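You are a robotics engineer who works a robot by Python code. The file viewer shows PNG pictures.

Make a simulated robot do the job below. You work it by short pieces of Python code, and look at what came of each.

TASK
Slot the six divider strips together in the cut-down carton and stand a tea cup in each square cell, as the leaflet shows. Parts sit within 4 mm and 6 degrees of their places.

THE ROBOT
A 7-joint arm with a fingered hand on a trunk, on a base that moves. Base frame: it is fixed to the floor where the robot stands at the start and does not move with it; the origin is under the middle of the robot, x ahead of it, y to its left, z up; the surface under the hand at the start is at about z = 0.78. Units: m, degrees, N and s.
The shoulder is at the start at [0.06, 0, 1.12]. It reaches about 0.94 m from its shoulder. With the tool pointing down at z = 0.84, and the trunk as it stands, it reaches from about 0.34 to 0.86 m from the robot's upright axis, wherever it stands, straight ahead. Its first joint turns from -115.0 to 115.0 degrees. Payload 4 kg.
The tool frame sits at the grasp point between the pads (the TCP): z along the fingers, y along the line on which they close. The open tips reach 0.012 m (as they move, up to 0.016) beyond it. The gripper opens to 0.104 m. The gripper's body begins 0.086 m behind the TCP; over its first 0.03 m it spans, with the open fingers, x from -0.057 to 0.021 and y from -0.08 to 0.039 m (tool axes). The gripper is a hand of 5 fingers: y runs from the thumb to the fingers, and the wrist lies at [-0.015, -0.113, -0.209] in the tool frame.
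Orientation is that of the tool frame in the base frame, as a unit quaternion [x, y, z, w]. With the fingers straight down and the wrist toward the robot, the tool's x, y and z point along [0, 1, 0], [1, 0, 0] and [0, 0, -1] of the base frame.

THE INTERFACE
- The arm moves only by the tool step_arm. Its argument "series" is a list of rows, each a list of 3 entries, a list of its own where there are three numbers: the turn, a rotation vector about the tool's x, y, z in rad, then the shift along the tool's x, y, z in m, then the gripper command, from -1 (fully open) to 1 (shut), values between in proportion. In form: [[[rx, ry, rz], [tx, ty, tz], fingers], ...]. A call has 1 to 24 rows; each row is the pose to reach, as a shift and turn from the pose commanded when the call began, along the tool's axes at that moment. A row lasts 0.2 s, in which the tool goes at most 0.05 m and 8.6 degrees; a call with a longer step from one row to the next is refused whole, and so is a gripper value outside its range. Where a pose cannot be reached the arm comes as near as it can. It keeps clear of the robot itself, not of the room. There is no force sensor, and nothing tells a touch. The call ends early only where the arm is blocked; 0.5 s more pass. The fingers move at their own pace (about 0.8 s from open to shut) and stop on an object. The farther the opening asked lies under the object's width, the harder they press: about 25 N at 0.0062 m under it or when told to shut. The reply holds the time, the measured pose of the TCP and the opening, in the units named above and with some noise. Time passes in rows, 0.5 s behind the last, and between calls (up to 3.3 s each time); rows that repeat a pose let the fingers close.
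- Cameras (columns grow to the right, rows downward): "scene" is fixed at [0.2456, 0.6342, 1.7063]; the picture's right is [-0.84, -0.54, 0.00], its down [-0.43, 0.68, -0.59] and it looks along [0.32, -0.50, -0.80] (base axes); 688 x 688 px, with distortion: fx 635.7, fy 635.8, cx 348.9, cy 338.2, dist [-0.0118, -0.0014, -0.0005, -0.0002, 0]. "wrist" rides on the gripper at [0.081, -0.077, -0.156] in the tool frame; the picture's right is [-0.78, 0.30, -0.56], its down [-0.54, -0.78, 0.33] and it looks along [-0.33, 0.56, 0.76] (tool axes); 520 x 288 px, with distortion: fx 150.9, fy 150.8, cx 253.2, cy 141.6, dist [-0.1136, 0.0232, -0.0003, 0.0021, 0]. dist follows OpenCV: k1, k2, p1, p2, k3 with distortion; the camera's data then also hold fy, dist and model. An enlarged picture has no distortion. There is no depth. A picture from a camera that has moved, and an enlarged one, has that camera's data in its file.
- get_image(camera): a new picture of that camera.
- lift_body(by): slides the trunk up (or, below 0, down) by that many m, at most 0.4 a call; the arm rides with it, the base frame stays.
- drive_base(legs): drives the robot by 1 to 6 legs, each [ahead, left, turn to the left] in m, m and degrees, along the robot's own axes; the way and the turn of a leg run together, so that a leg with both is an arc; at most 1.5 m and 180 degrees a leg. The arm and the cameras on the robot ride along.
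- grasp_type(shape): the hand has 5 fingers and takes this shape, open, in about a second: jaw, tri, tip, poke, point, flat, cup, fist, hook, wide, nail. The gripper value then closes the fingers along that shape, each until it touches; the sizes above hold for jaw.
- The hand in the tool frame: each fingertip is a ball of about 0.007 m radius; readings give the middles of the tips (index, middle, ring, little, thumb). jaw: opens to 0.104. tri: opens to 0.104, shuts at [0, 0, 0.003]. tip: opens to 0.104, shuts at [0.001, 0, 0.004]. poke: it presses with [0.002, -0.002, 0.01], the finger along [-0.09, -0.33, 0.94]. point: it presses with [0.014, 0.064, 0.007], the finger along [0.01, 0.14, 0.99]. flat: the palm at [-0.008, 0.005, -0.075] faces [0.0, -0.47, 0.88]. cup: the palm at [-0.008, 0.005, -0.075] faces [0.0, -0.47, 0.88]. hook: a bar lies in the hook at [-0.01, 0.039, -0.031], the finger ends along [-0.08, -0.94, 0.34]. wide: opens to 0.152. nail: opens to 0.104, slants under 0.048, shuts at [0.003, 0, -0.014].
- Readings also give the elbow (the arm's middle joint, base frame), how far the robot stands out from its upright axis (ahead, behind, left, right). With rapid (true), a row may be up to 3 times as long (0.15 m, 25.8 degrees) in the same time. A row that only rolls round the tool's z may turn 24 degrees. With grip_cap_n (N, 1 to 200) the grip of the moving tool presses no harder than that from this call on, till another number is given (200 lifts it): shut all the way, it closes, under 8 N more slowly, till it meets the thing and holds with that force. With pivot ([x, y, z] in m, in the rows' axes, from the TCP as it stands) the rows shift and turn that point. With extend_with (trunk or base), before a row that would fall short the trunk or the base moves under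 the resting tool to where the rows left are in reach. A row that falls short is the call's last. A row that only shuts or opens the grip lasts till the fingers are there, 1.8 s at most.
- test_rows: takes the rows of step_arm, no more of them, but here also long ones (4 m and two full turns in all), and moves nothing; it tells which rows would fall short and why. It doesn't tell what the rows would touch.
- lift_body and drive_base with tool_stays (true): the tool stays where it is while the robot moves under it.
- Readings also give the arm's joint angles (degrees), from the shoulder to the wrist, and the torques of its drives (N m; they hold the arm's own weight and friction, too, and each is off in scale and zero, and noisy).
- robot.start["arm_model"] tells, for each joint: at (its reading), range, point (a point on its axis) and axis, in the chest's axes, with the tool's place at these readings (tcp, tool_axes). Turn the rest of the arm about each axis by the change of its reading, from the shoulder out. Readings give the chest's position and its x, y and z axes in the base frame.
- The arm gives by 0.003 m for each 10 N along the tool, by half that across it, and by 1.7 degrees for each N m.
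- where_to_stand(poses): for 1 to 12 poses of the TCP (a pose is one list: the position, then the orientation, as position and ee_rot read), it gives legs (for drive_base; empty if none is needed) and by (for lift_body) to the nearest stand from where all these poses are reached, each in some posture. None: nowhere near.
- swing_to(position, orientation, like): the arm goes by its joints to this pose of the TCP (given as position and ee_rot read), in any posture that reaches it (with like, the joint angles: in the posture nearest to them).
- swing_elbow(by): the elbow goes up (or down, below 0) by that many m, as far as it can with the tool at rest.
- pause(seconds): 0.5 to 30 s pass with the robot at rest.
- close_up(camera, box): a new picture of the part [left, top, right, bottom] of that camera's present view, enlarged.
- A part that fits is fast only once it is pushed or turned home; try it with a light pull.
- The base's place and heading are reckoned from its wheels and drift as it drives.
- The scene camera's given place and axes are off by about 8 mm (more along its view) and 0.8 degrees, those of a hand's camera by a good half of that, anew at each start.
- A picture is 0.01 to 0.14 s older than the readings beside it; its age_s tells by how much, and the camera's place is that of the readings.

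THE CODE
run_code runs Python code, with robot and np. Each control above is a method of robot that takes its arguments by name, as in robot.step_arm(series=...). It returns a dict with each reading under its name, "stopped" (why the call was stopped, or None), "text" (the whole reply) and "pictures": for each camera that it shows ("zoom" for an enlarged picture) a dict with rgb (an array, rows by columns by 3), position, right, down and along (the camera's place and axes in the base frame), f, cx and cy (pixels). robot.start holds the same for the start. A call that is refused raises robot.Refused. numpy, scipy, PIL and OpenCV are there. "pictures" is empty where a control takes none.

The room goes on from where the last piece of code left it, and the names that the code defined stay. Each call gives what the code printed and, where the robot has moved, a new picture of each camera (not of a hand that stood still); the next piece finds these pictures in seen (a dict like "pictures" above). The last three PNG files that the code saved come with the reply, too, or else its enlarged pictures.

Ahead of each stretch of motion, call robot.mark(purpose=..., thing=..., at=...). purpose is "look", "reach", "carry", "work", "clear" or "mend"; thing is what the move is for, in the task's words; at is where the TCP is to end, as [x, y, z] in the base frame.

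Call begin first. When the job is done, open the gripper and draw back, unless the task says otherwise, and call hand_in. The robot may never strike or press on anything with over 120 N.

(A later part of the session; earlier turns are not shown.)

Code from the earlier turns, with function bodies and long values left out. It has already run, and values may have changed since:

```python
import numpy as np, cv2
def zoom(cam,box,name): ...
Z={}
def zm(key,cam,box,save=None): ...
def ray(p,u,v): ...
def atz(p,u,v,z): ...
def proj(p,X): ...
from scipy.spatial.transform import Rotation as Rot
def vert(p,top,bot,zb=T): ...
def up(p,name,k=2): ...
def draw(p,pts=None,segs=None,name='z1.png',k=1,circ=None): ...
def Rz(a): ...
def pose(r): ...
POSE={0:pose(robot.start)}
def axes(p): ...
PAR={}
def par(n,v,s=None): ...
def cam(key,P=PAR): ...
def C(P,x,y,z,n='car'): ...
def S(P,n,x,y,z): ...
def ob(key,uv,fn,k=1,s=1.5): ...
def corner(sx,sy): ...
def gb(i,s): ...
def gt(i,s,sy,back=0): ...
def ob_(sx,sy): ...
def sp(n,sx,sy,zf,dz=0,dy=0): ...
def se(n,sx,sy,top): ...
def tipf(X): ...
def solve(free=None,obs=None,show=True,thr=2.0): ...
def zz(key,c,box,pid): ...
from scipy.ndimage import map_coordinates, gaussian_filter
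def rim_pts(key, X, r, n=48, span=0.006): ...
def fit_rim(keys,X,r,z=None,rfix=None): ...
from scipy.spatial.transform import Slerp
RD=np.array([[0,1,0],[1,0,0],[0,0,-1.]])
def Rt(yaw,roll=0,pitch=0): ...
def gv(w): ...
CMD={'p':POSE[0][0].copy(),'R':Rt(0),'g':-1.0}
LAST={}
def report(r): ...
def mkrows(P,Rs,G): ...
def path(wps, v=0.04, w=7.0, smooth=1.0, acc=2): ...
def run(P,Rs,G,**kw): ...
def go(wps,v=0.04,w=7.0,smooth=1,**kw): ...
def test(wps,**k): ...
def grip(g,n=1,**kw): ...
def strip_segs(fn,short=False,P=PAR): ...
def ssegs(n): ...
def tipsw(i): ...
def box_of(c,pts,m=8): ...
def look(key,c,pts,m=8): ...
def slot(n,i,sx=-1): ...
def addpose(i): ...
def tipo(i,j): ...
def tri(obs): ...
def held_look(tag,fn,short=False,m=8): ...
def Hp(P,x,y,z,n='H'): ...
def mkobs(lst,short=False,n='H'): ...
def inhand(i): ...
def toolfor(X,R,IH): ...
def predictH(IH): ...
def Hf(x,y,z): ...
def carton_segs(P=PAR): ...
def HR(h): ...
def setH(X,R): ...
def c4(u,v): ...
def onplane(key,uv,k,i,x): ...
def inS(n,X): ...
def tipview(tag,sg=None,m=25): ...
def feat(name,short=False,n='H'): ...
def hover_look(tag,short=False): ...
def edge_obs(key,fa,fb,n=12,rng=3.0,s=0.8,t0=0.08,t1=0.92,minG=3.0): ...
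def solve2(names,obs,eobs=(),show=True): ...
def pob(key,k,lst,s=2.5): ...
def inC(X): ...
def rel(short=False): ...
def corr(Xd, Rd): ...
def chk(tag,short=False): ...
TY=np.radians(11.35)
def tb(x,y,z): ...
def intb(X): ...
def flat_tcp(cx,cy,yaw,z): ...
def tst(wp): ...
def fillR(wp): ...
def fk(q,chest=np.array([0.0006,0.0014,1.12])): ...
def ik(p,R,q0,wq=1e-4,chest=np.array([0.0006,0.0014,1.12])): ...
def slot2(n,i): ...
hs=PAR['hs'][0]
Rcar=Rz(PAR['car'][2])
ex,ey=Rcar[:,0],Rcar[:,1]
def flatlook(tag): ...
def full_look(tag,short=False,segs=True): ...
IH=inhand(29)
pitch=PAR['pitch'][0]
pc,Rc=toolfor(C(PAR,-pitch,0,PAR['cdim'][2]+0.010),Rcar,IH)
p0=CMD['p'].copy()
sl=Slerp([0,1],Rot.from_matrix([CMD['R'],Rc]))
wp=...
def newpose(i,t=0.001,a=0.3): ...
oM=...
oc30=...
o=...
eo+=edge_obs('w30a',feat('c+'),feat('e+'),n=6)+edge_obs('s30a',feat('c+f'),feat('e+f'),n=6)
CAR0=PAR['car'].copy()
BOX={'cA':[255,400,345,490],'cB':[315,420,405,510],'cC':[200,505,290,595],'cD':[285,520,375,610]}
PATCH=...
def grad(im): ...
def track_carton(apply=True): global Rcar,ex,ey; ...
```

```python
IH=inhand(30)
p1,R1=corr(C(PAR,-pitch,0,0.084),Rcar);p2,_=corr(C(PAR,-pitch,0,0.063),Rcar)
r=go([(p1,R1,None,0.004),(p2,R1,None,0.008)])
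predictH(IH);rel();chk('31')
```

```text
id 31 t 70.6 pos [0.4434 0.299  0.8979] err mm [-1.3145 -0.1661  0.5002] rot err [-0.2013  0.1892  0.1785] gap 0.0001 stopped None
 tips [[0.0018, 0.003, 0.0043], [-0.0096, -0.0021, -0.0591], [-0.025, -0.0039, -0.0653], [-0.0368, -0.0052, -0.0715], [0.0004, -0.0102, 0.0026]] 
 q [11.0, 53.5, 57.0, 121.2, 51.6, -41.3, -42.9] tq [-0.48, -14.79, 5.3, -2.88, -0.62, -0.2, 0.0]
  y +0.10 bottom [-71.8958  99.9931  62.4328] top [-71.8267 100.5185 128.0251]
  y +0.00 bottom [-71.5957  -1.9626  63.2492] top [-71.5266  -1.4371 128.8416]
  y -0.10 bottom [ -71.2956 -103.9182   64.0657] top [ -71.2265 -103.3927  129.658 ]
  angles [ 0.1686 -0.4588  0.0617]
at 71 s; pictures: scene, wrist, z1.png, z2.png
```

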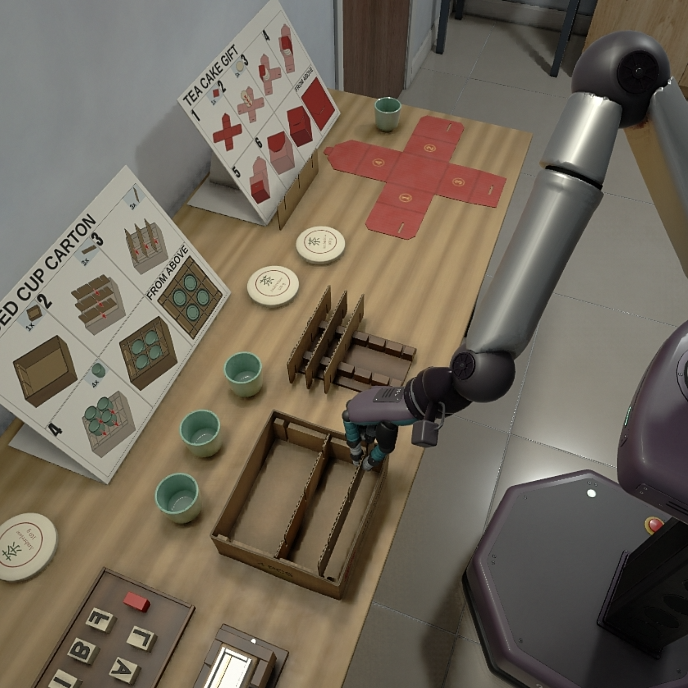

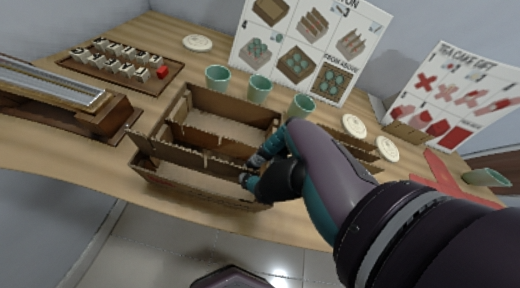

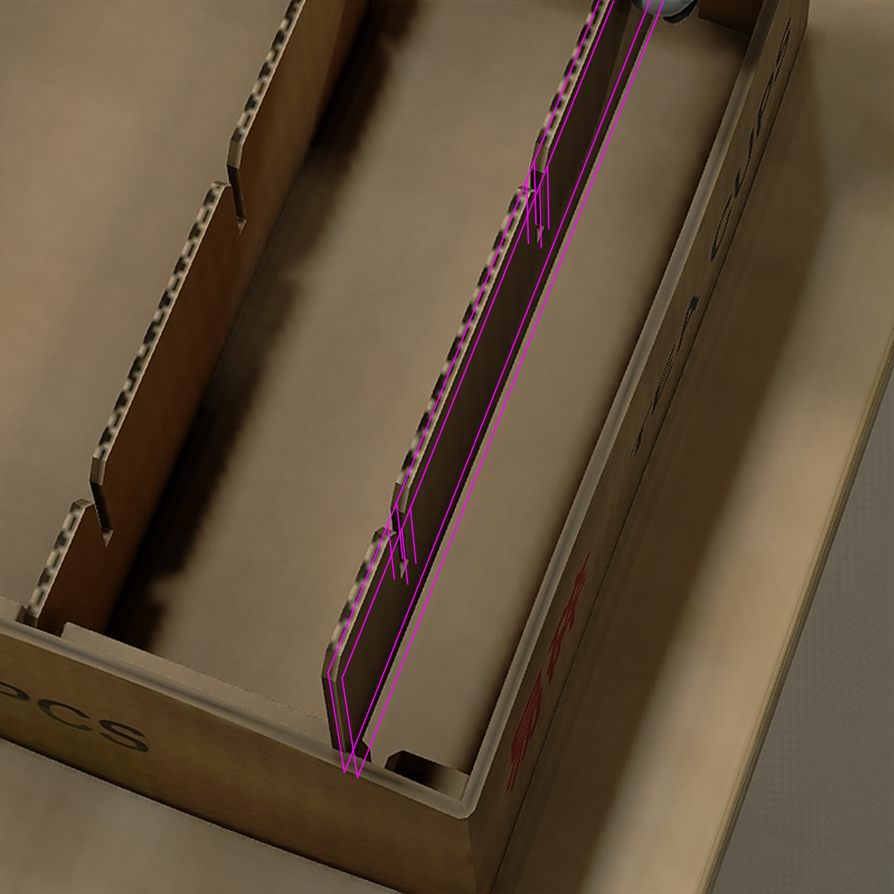

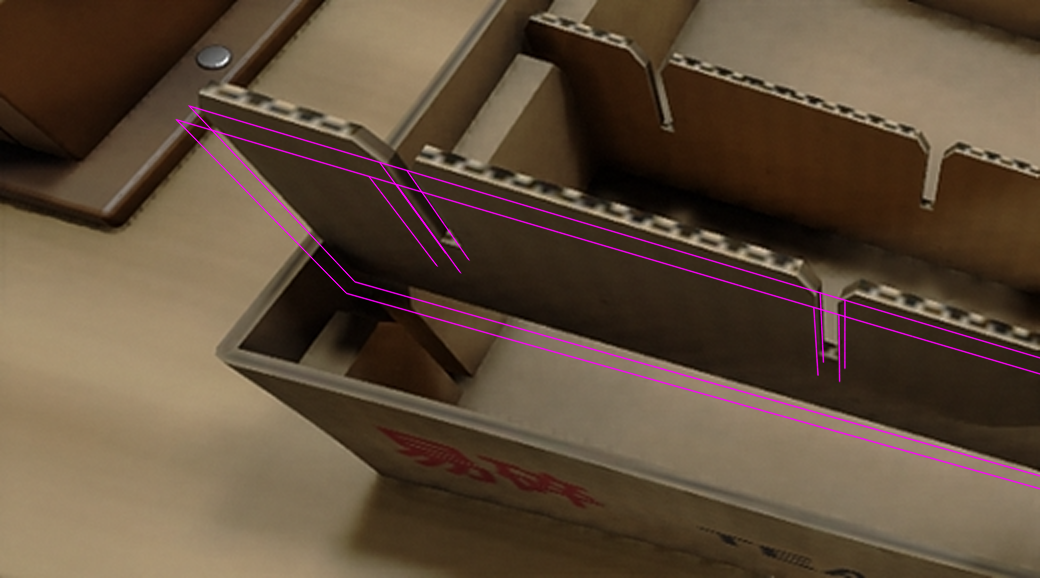

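```python
def track_carton(m=60,thr=0.6):
    obs=[];P0=dict(PAR);P0['car']=CAR0
    for k in BOX:
        p=zz(k+'n','scene',BOX[k],LAST['id']);A=grad(Z[k]['rgb']);B=np.pad(grad(p['rgb']),100)
        for (u,v),fn in PATCH[k]:
            h=26;tpl=A[v-h:v+h,u-h:u+h];win=B[100+v-h-m:100+v+h+m,100+u-h-m:100+u+h+m]
            rr=cv2.matchTemplate(win,tpl,cv2.TM_CCOEFF_NORMED);_,mx,_,(x,y)=cv2.minMaxLoc(rr)
            if 0<x<2*m and 0<y<2*m:
                sx=0.5*(rr[y,x-1]-rr[y,x+1])/(rr[y,x-1]-2*rr[y,x]+rr[y,x+1]);sy=0.5*(rr[y-1,x]-rr[y+1,x])/(rr[y-1,x]-2*rr[y,x]+rr[y+1,x])
                d=np.array([x+sx-m,y+sy-m]);print(k,np.round(d,1),round(mx,2),end=' | ')
                if mx>thr: obs.append((k,proj(cam(k),fn(P0))[0]+d,fn,0.7))
    solve2(['car'],obs,show=False)
    print('\ncarton shift from start mm/deg',Rz(CAR0[2])[:2,:2].T@(PAR['car']-CAR0)[:2]*1000,np.degrees(PAR['car'][2]-CAR0[2]),len(obs))
    global Rcar,ex,ey
    Rcar=Rz(PAR['car'][2]);ex,ey=Rcar[:,0],Rcar[:,1]
track_carton(thr=0.7)
newpose(31)
o=mkobs([('w31a',2,{'s+1':(453,246),'s0':(829,359),'t+':(200,95)}),('s31a',1.3,{'s+1':(404,573),'s0':(542,237),'e+':(336,682),'e+f':(323,678)})])
oc31=pob('w31a',2,[((516,54),gt(0,-1,1,1)),((553,64),gt(0,-1,1)),((338,311),gt(-1,-1,1,1))],3)
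eo=edge_obs('s31a',feat('b+'),feat('b-'),n=28,t0=0.08,t1=0.7,rng=6)
solve2(['H','dp31'],o+oc31);rel()
eo=[]
for key in('w31a','s31a'): eo+=edge_obs(key,feat('b+'),feat('b-'),n=28,t0=0.12,t1=0.7)
solve2(['H','dp31'],o+oc31,eo);rel()
draw(cam('cBn'),segs=strip_segs(Hf)+carton_segs(),name='z1.png',k=1.5);draw(cam('cDn'),segs=strip_segs(Hf)+carton_segs(),name='z2.png',k=1.5);draw(cam('w31a'),segs=strip_segs(Hf)+carton_segs(),name='z3.png',k=2)
```

```text
cA [ 8.3 -0.1] 0.96 | cB [-10.2  57.5] 0.59 | cC [22.3  4.7] 0.97 | cC [25.  -0.1] 0.96 | cD [29. -8.] 0.96 | cD [23.9  0.7] 0.71 | 
carton shift from start mm/deg [-2.8735 -1.8013] 0.7058586837590911 5
H [ 0.4297  0.3518  0.8459  0.1906 -0.0042 -0.0096] +- [0.0007 0.0005 0.0009 0.0078 0.0097 0.0201]
dp31 [-0.0022 -0.0009 -0.0007 -0.0035 -0.0001  0.0003] +- [0.0007 0.0006 0.001  0.0052 0.0043 0.0041]
rms pts 0.4120050886948056 edges 0 0
  y +0.10 bottom [-67.0547 103.0939  64.2796] top [-67.6755 103.3819 129.8705]
  y +0.00 bottom [-69.1116   1.1562  64.7077] top [-69.7324   1.4442 130.2987]
  y -0.10 bottom [ -71.1684 -100.7815   65.1359] top [ -71.7892 -100.4935  130.7268]
  angles [-1.1559 -0.2406 -0.5472]
H [ 0.4298  0.3518  0.8459  0.1937 -0.0036 -0.0081] +- [0.0001 0.0005 0.0009 0.0018 0.0095 0.0045]
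dp31 [-0.0023 -0.001  -0.0006 -0.0035  0.0003  0.    ] +- [0.0004 0.0006 0.001  0.005  0.0042 0.0025]
rms pts 0.43119926280133736 edges 0.10123931095243108 56
  y +0.10 bottom [-67.2185 103.1303  64.2976] top [-67.7439 103.3786 129.8895]
  y +0.00 bottom [-68.9614   1.1865  64.6696] top [-69.4868   1.4348 130.2615]
  y -0.10 bottom [ -70.7043 -100.7572   65.0415] top [ -71.2297 -100.5089  130.6334]
  angles [-0.9795 -0.209  -0.4626]
at 71 s; pictures: z1.png, z2.png, z3.png
```

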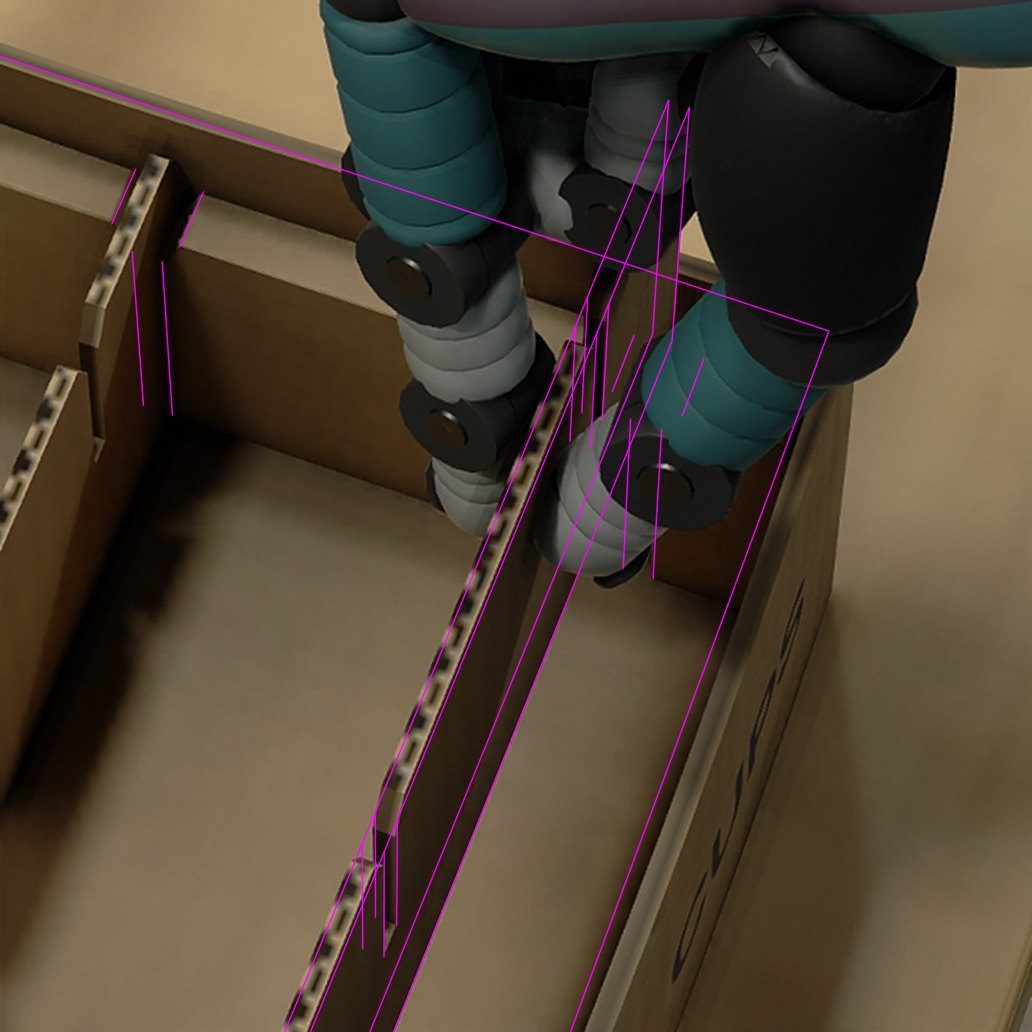

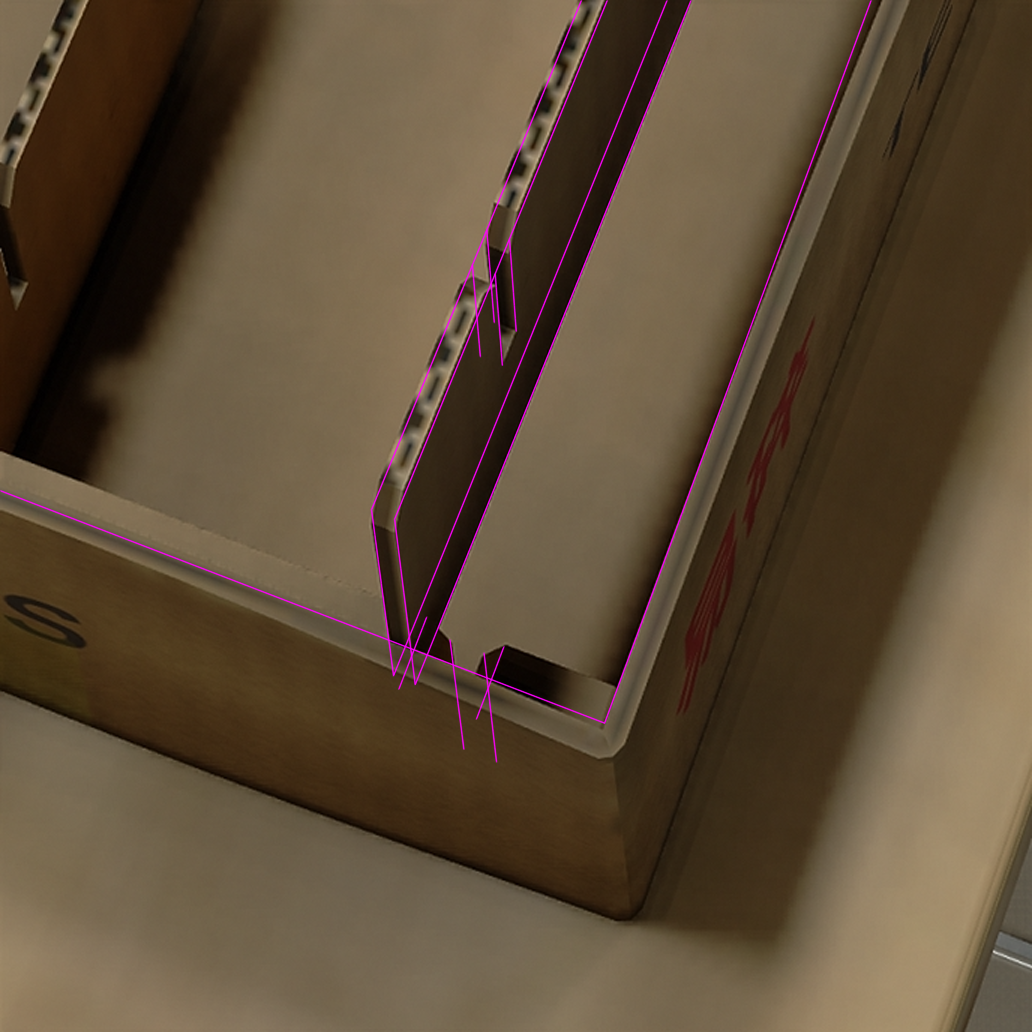

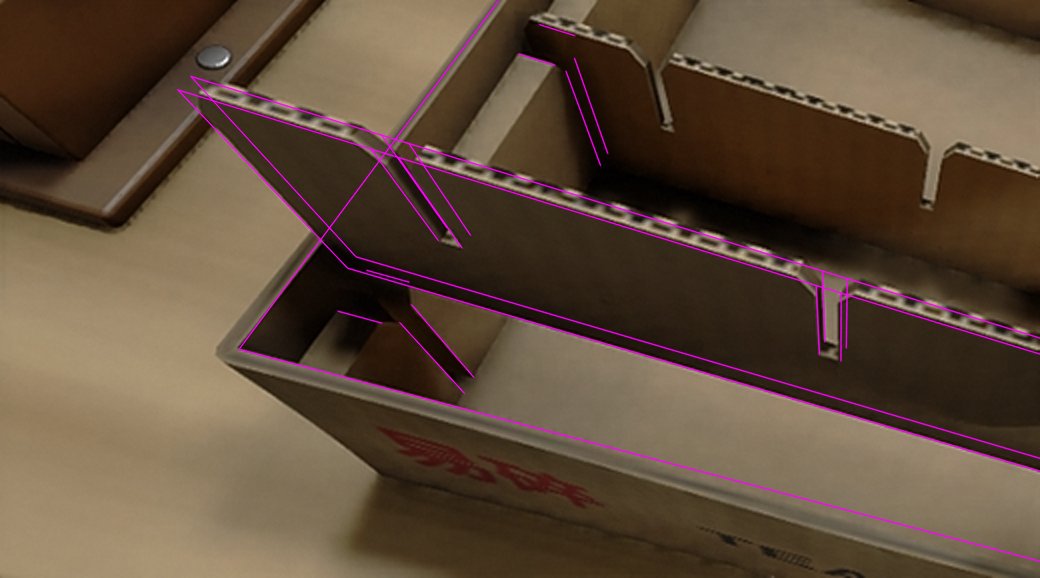

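```python
IH=inhand(31)
p1,R1=corr(C(PAR,-pitch,0.0002,0.0625),Rcar)
r=go([(p1,R1,None,0.002)])
predictH(IH);track_carton(thr=0.7);rel()
look('w32a','wrist',[Hf(0,0.1,0),Hf(0,0.1,hs),Hf(0,-0.01,0),Hf(0,-0.01,hs)],14)
draw(cam('cBn'),segs=strip_segs(Hf)+carton_segs(),name='z1.png',k=1.5);draw(cam('cDn'),segs=strip_segs(Hf)+carton_segs(),name='z2.png',k=1.5);draw(cam('w32a'),segs=strip_segs(Hf)+carton_segs(),name='z3.png',k=2)
```

```text
id 32 t 71.7 pos [0.4431 0.2982 0.8949] err mm [-1.1077  0.298  -0.1042] rot err [-0.1404 -0.2958  0.1083] gap 0.0001 stopped None
 tips [[0.0018, 0.003, 0.0043], [-0.0096, -0.0021, -0.0591], [-0.025, -0.0039, -0.0653], [-0.0368, -0.0052, -0.0715], [0.0004, -0.0102, 0.0026]] 
 q [11.6, 53.9, 56.7, 121.3, 50.5, -40.2, -43.1] tq [0.13, -14.5, 5.26, -2.47, -0.6, -0.11, -0.1]
cA [8.7 0.1] 0.97 | cB [-10.   59.3] 0.57 | cC [21.9  5. ] 0.99 | cC [24.1  0.1] 0.96 | cD [28.4 -6.8] 0.86 | cD [23.1  3.2] 0.71 | 
carton shift from start mm/deg [-2.8985 -1.6718] 0.6595742417018543 5
  y +0.10 bottom [-70.1975 102.3524  61.7619] top [-70.7513 102.3968 127.3541]
  y +0.00 bottom [-70.2427   0.3931  61.8306] top [-70.7965   0.4375 127.4227]
  y -0.10 bottom [ -70.288  -101.5662   61.8992] top [ -70.8417 -101.5218  127.4914]
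  angles [-0.0254 -0.0386 -0.4837]
at 72 s; pictures: scene, wrist, z1.png, z2.png, z3.png
```

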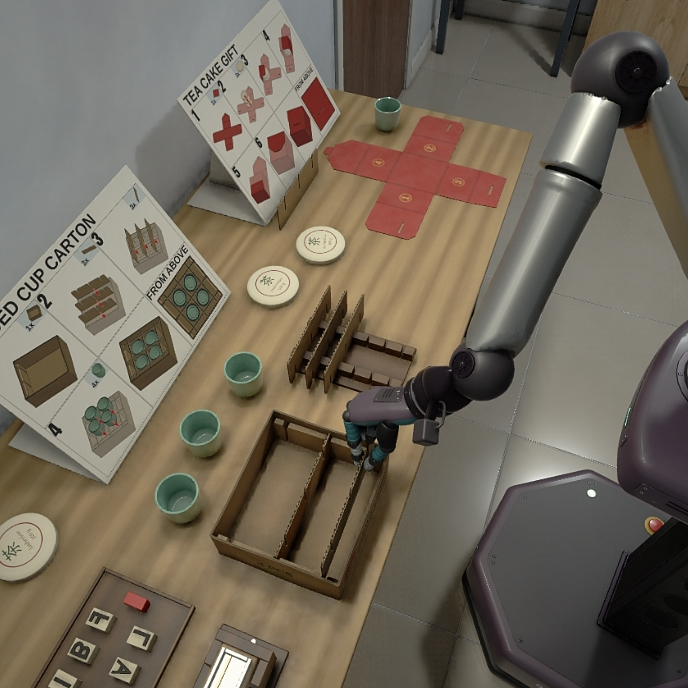

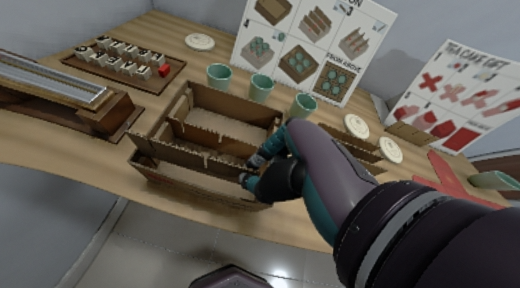

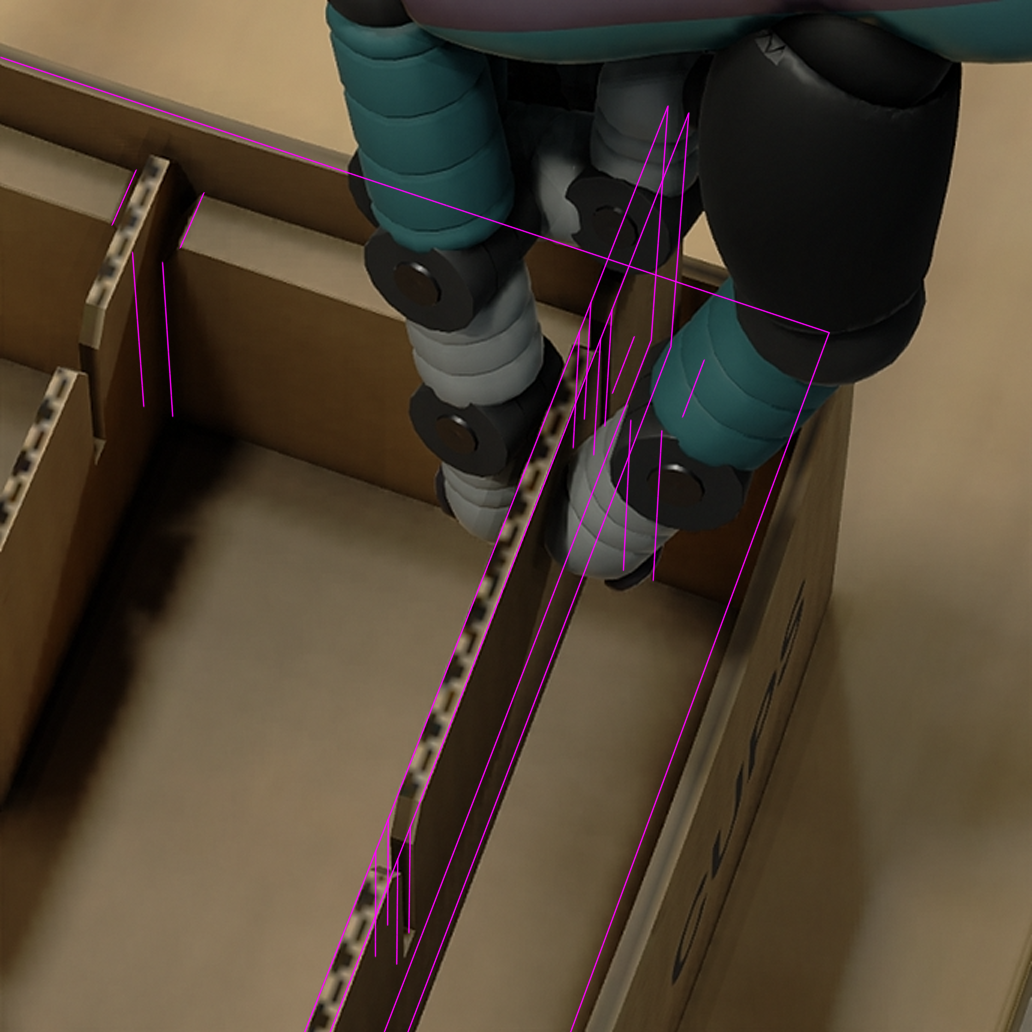

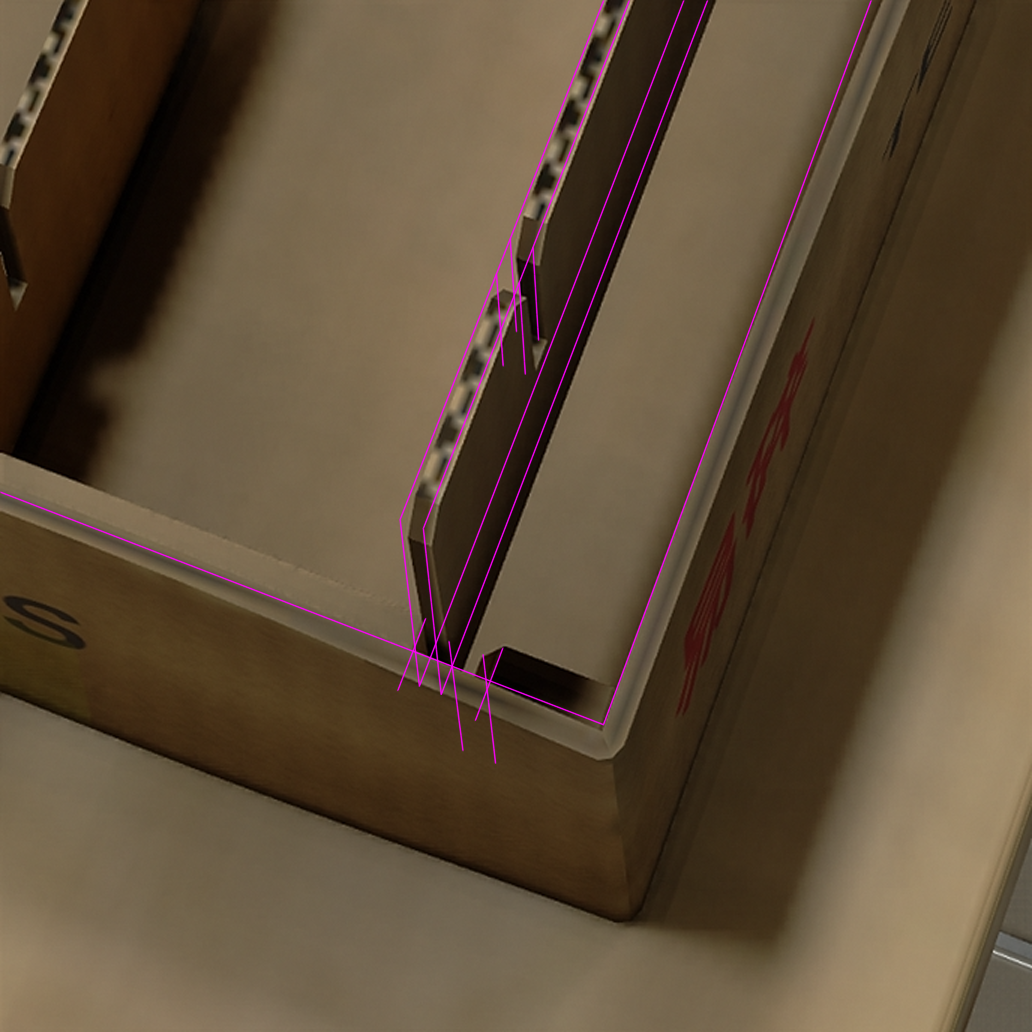

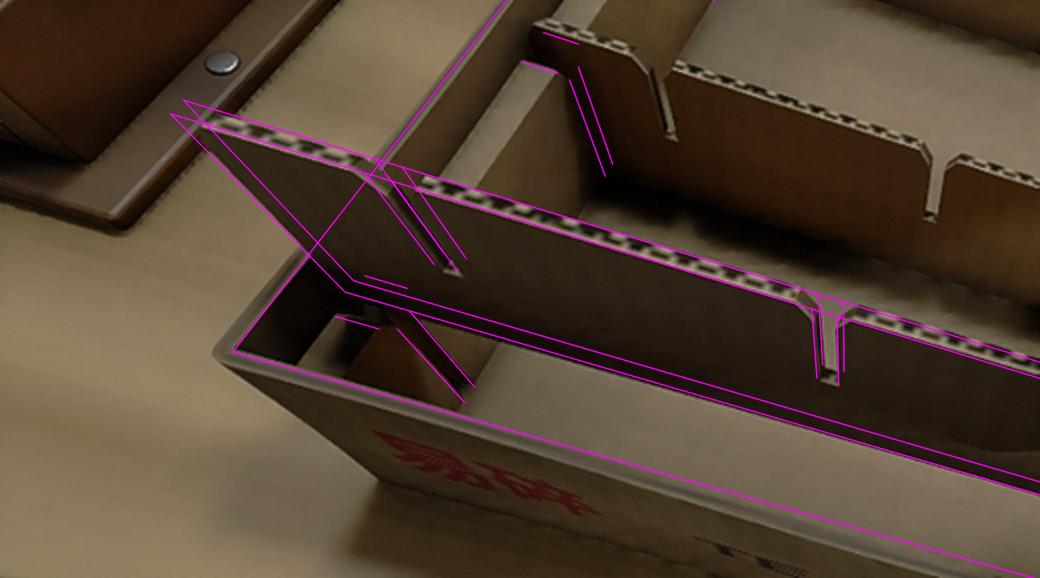

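```python
p1=CMD['p']+[0,0,-0.028]-ex*0.0002
r=go([(p1,None,None,0.005)])
predictH(IH);track_carton(thr=0.7);rel()
look('w33a','wrist',[Hf(0,0.1,0),Hf(0,0.1,hs),Hf(0,-0.04,0),Hf(0,-0.04,hs)],14)
draw(cam('cBn'),name='z1.png',k=1.3);draw(cam('cDn'),segs=strip_segs(Hf)+carton_segs(),name='z2.png',k=1.3);draw(cam('w33a'),segs=strip_segs(Hf),name='z3.png',k=2)
```

```text
id 33 t 73.7 pos [0.4428 0.2978 0.867 ] err mm [-1.2121 -0.0603 -0.0042] rot err [-0.1627 -0.1514  0.2119] gap 0.0001 stopped None
 tips [[0.0018, 0.003, 0.0043], [-0.0096, -0.0021, -0.0591], [-0.025, -0.0039, -0.0653], [-0.0368, -0.0052, -0.0715], [0.0004, -0.0102, 0.0026]] 
 q [10.4, 58.9, 54.4, 120.5, 44.6, -42.5, -40.4] tq [0.41, -15.24, 5.56, -1.92, -0.62, -0.16, -0.02]
cA [8.7 0.1] 0.97 | cC [21.9  5. ] 0.99 | cC [24.2  0. ] 0.97 | cD [28.4 -6.8] 0.95 | cD [ 29. -13.] 0.72 | 
carton shift from start mm/deg [-2.8744 -1.7942] 0.7122113186037713 5
  y +0.10 bottom [-70.9176 102.2129  33.8919] top [-71.3044 102.2477  99.4853]
  y +0.00 bottom [-70.8725   0.2535  33.9463] top [-71.2593   0.2884  99.5397]
  y -0.10 bottom [ -70.8274 -101.7058   34.0007] top [ -71.2142 -101.6709   99.5941]
  angles [ 0.0253 -0.0306 -0.3378]
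at 74 s; pictures: scene, wrist, z1.png, z2.png, z3.png
```

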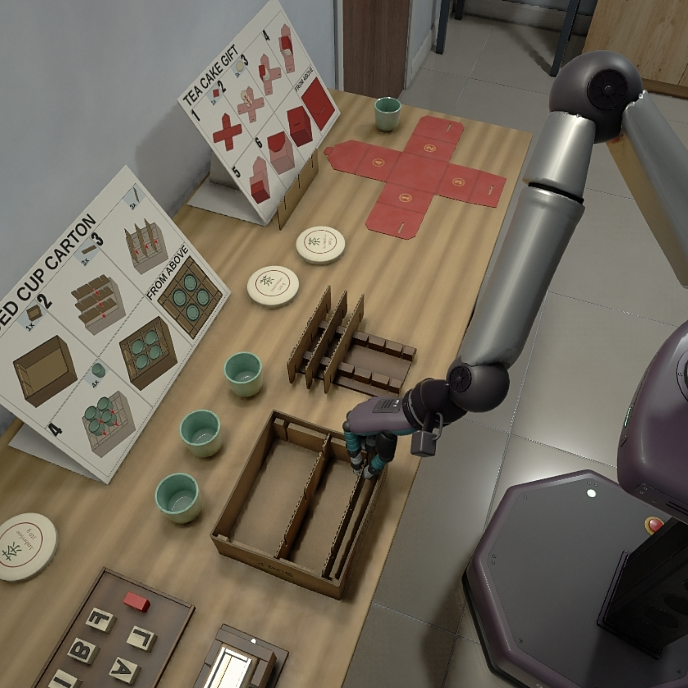

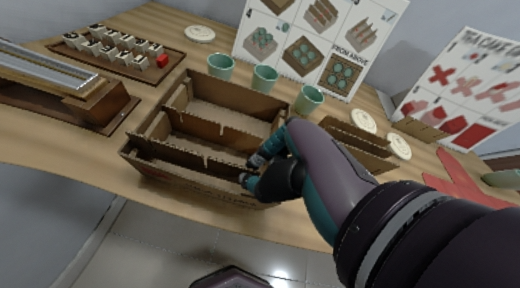

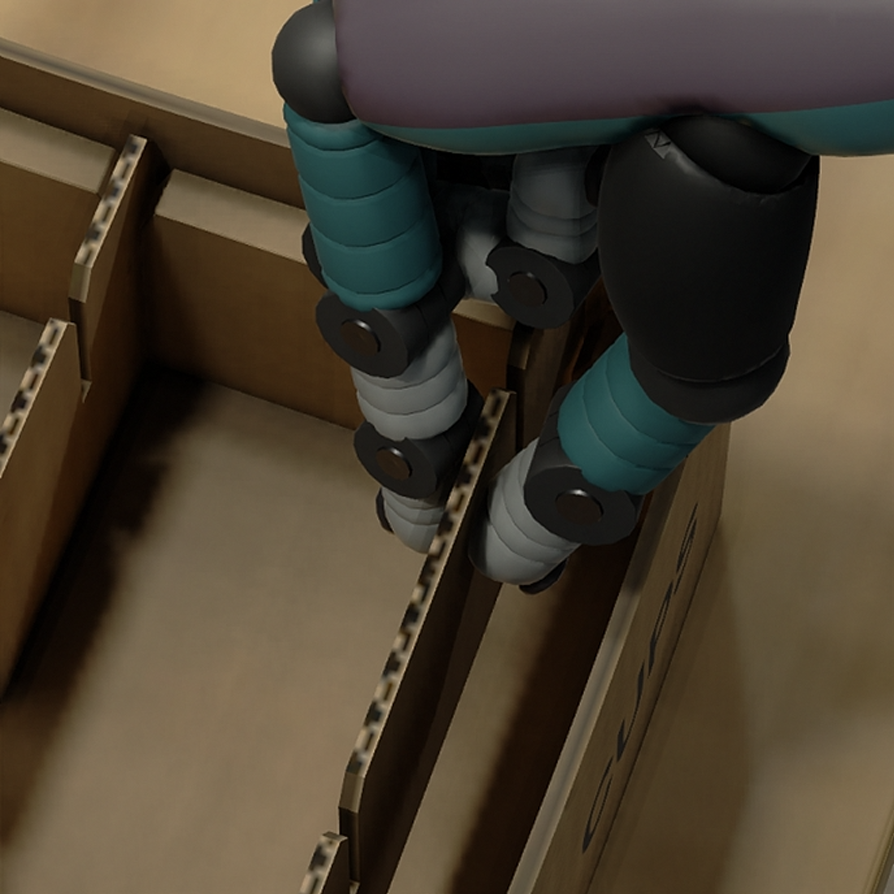

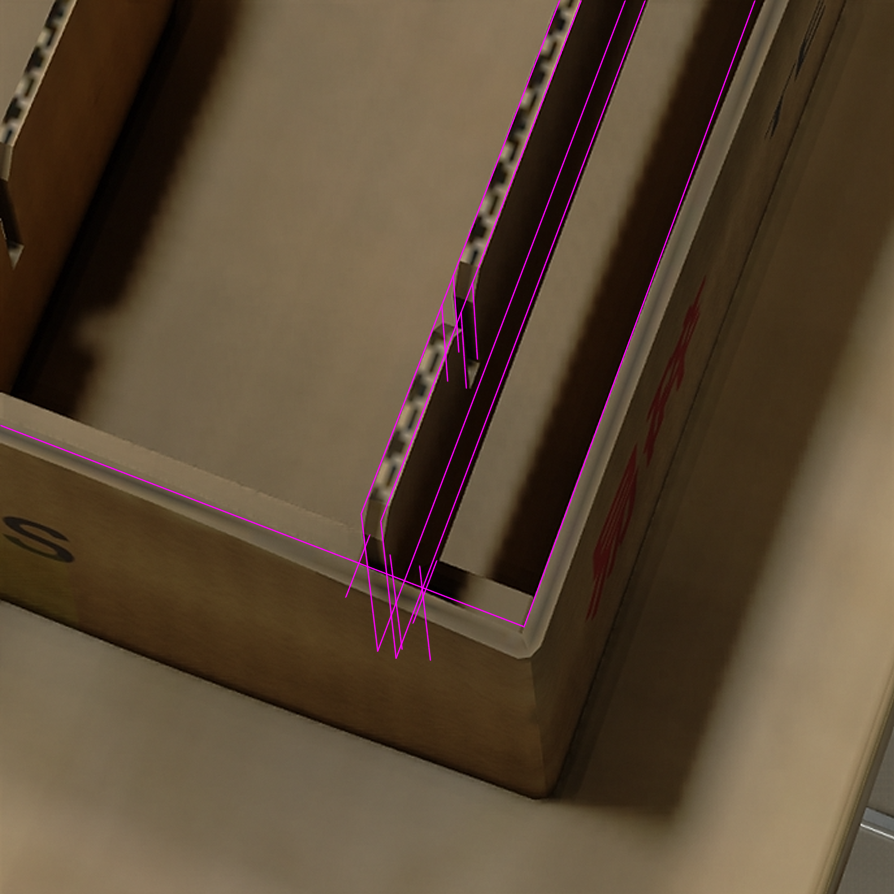

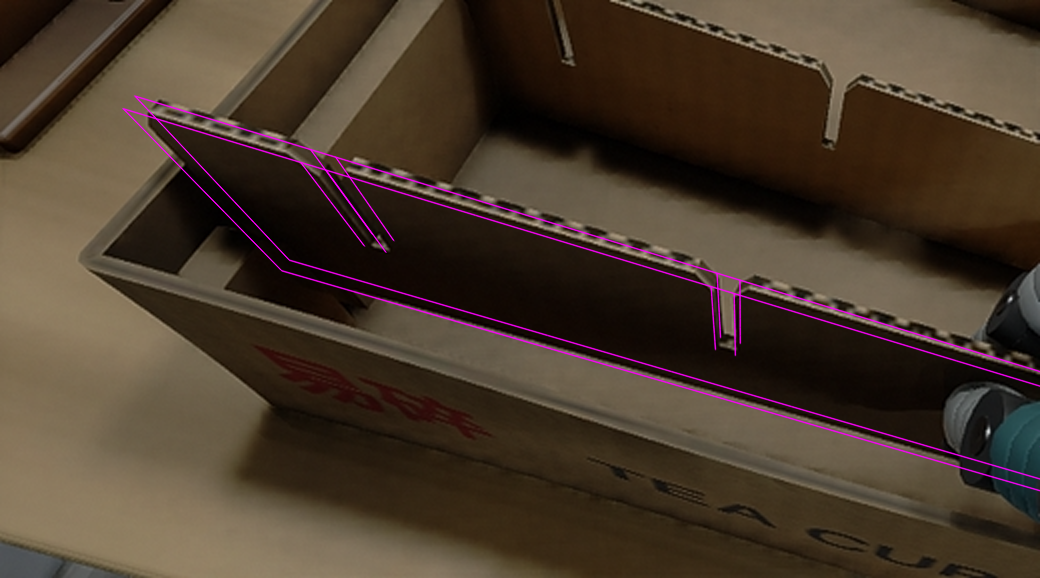

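```python
p1=CMD['p']+[0,0,-0.006]
r=go([(p1,None,None,0.004)])
robot.mark(purpose='clear',thing='second divider strip, in the near grooves',at=(p1+[0.01,0,0.085]).tolist())
r=grip(gv(0.011),1)
r=go([(p1+[0,0,0.03],None,None,0.015),(p1+[0.015,0,0.085],Rt(TY),gv(0.03),0.03)])
track_carton(thr=0.7)
setH(C(PAR,-pitch,0,PAR['fz'][0]),Rcar)
look('s36a','scene',[C(PAR,x,y,z) for x in(-0.09,0.09) for y in(-0.1,0.1) for z in(0,0.07)],4);draw(cam('s36a'),name='z1.png',k=1.5,segs=strip_segs(Hf))
look('w36a','wrist',[Hf(0,0.1,0),Hf(0,0.1,hs),Hf(0,-0.1,0),Hf(0,-0.1,hs)],14);draw(cam('w36a'),name='z2.png',k=2,segs=strip_segs(Hf))
ch=np.array([0.17,-0.145,1.12])
q0=np.array([0,45,10,100,30,-10,-30.])
for n,p_,R_ in [('F2',S(PAR,'F2',0,-0.016,0.05),Rt(TY)),('far cup',np.array([0.88,-0.527,0.83]),Rt(np.radians(-33))),('cup3',np.array([0.654,0.459,0.83]),Rt(np.radians(56))),('far groove',C(PAR,0.07,0,0.07),Rt(TY)),('cross+',C(PAR,0.02,0.07,0.06),Rt(TY+np.pi/2)),('cross-',C(PAR,0.02,-0.07,0.06),Rt(TY+np.pi/2)),('R3',S(PAR,'R3',0,0,0.05),Rt(TY))]:
    q,e=ik(p_,R_,q0,chest=ch);print(n,np.round(q),round(e,4))
```

```text
id 34 t 74.8 pos [0.4438 0.2974 0.8608] err mm [-0.2121 -0.4603 -0.2042] rot err [-0.1387 -0.3243  0.2676] gap 0.0001 stopped None
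 tips [[0.0018, 0.003, 0.0043], [-0.0096, -0.0021, -0.0591], [-0.025, -0.0039, -0.0653], [-0.0368, -0.0052, -0.0715], [0.0004, -0.0102, 0.0026]] 
 q [10.2, 59.9, 53.9, 120.3, 43.4, -42.9, -39.8] tq [0.45, -15.24, 5.61, -2.49, -0.61, -0.2, -0.05]
id 35 t 76.4 pos [0.4439 0.2971 0.8607] err mm [-0.1121 -0.7603 -0.3042] rot err [-0.2245 -0.2206  0.1234] gap 0.0121 stopped None
 tips [[0.0011, 0.0124, 0.0043], [-0.0078, -0.0036, -0.0474], [-0.0254, -0.0063, -0.056], [-0.0359, -0.0084, -0.0632], [-0.0007, -0.0134, 0.0025]] 
 q [10.2, 59.9, 53.9, 120.3, 43.4, -42.9, -39.9] tq [0.04, -15.72, 5.56, -1.87, -0.51, -0.27, -0.04]
id 36 t 78.5 pos [0.4577 0.2971 0.9459] err mm [-1.3121 -0.7603 -0.1042] rot err [0.0726 0.0887 0.0954] gap 0.0287 stopped None
 tips [[-0.0006, 0.022, 0.0045], [-0.0078, -0.0036, -0.0474], [-0.0253, -0.0063, -0.055], [-0.0362, -0.0091, -0.0622], [-0.0006, -0.0233, 0.003]] 
 q [-0.4, 40.7, 52.6, 112.4, 85.3, -44.4, -78.0] tq [-0.36, -14.2, 3.77, -4.92, -0.55, -0.2, 0.0]
cA [ 8.5 -0.5] 0.94 | cB [ 12.7 -10.9] 0.85 | cC [22.8  4.6] 0.95 | cC [24.9 -0.6] 0.95 | cD [29.3 -8.1] 0.95 | cD [ 30.1 -14.6] 0.69 | 
carton shift from start mm/deg [-2.8842 -1.911 ] 0.7329821203399707 5
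F2 [ 16.  65.  10.  66.  22.  17. -45.] 0.0001
far cup [ 25.  75. -16.  46.  25.  24. -11.] 0.0001
cup3 [-56.  72.  -6.  51.  16.  21. -13.] 0.0001
far groove [-41.  65.  39.  78.  89. -56. -72.] 0.0001
cross+ [-41.  65.  28.  70.   9.  23. -61.] 0.0001
cross- [-18.  60.  38.  92.   5.  17. -71.] 0.0001
R3 [-25.  42.  14. 122.  50. -29. -32.] 0.0
at 78 s; pictures: scene, wrist, z1.png, z2.png
```

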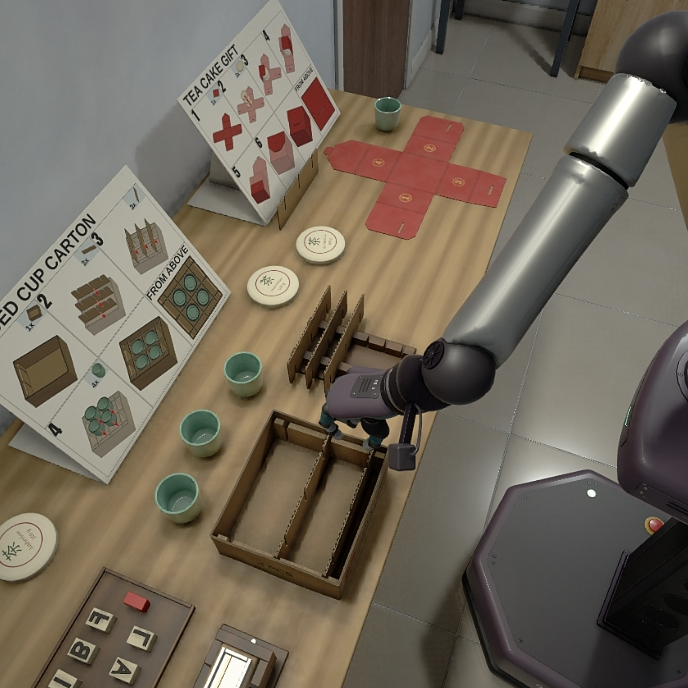

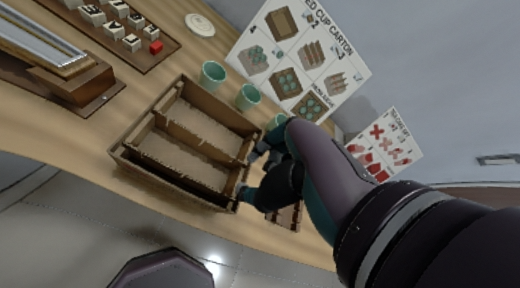

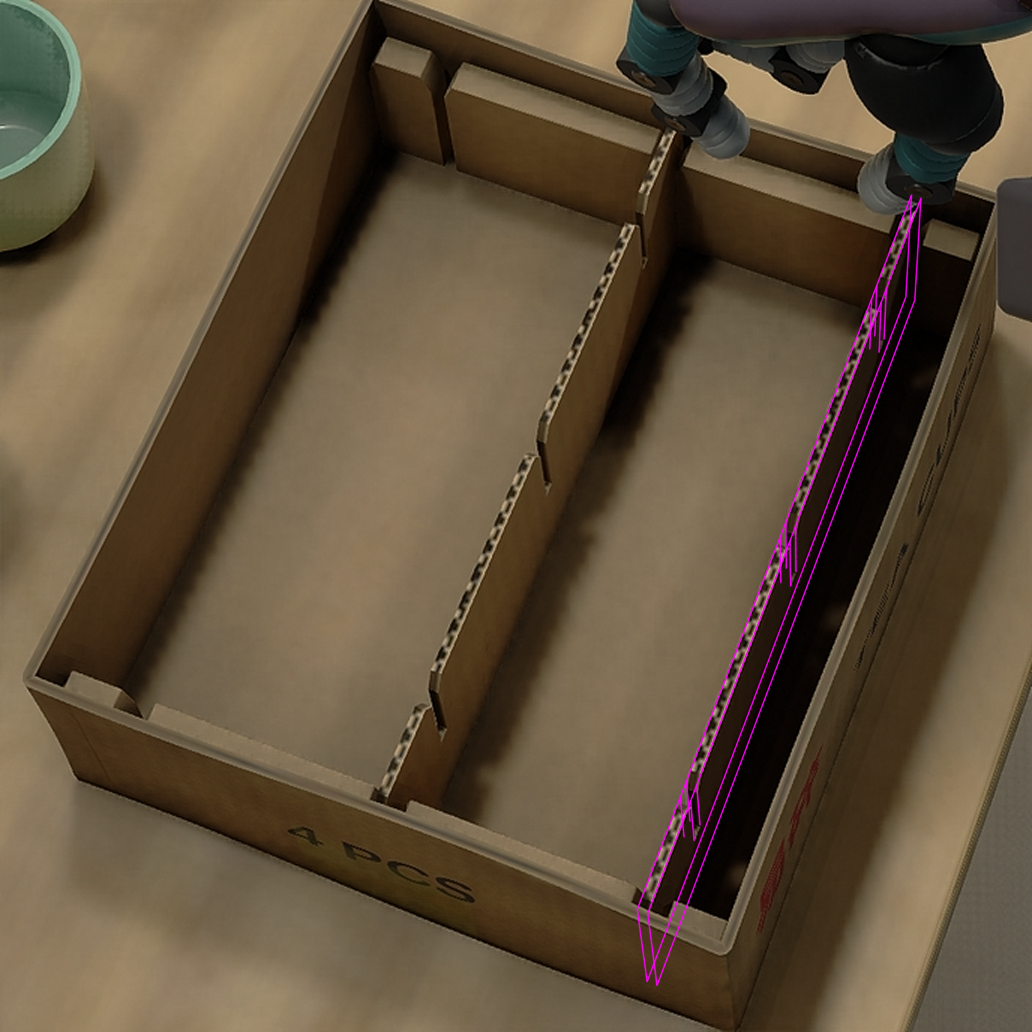

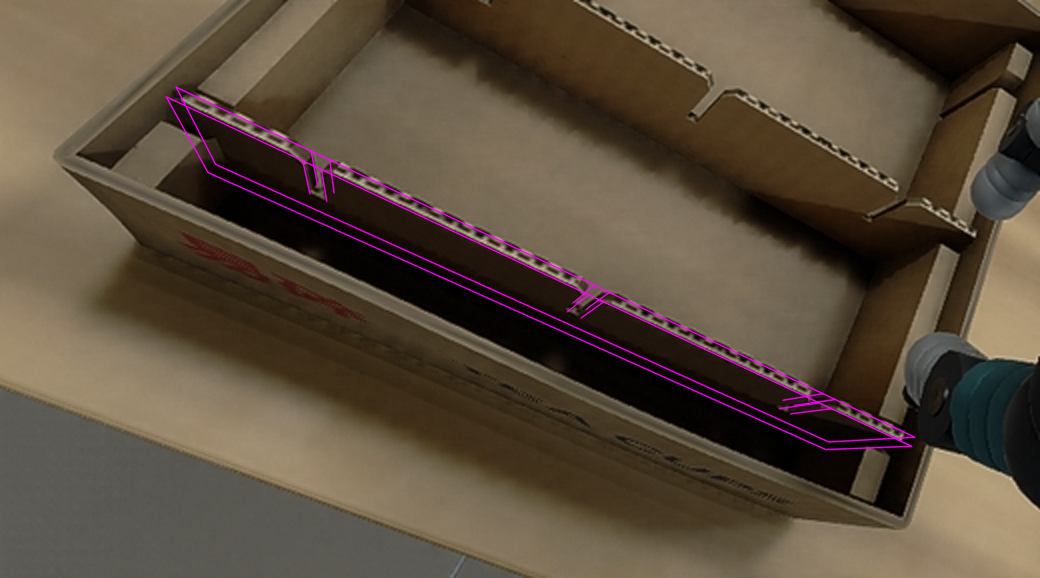

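```python
g=S(PAR,'F2',0,-0.016,hs-0.014)
robot.mark(purpose='reach',thing='third slots-up divider strip, by the far leaflet',at=g.tolist())
e0=CMD['p']-POSE[LAST['id']][0]
r=robot.drive_base(legs=[[0.17,-0.145,0]])
print(r['text'])
p,R=pose(r);CMD['p']=p+e0;CMD['R']=R;report(r)
look('w37a','wrist',[S(PAR,'R3',0,y,z) for y in(-0.09,0.09) for z in(0,hs)]+[S(PAR,'R1',0,y,hs) for y in(-0.09,0.09)],10);draw(cam('w37a'),segs=ssegs('R3')+ssegs('R1'),name='z1.png',k=2)
look('w37b','wrist',[C(PAR,x,y,z) for x in(-0.09,0.09) for y in(-0.1,0.1) for z in(0,0.07)],4);draw(cam('w37b'),segs=carton_segs(),name='z2.png',k=2)
tw=tipsw(LAST['id'])[[0,4]]
look('s37a','scene',list(tw),30);draw(cam('s37a'),circ=[(t,0.007) for t in tw],name='z3.png',k=1.3)
```

```text
clock: 80.6
position: [0.6242, 0.1539, 0.9451]
ee_rot: [0.635, 0.772, 0.001, -0.001]
finger_gap: 0.0291
shape: tip
fingertips: [[-0.0006, 0.022, 0.0045], [-0.0078, -0.0036, -0.0474], [-0.0253, -0.0063, -0.055], [-0.0362, -0.0091, -0.0622], [-0.0006, -0.0233, 0.003]]
joint angles: [-0.4, 40.8, 52.5, 112.4, 85.2, -44.5, -77.8]
joint torques: [-0.2, -15.01, 4.38, -4.84, -0.54, -0.13, 0.0]
elbow: [0.4556, -0.14, 1.3841]
trunk travel left (down, up): [-0.7, 0.29]
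robot x, y, heading: [0.1659, -0.1389, -0.4]
stands out: [0.504, 0.276, 0.329, 0.276]
chest position: [0.1678, -0.1396, 1.1185]
chest axes: [[1.0, -0.0018, -0.0015], [0.0018, 1.0, -0.0011], [0.0015, 0.0011, 1.0]]
id 37 t 80.6 pos [0.6242 0.1539 0.9451] err mm [-1.3121 -0.7603 -0.1042] rot err [0. 0. 0.] gap 0.0291 stopped None
 tips [[-0.0006, 0.022, 0.0045], [-0.0078, -0.0036, -0.0474], [-0.0253, -0.0063, -0.055], [-0.0362, -0.0091, -0.0622], [-0.0006, -0.0233, 0.003]] 
 q [-0.4, 40.8, 52.5, 112.4, 85.2, -44.5, -77.8] tq [-0.2, -15.01, 4.38, -4.84, -0.54, -0.13, 0.0]
at 81 s; pictures: scene, wrist, z1.png, z2.png, z3.png
```

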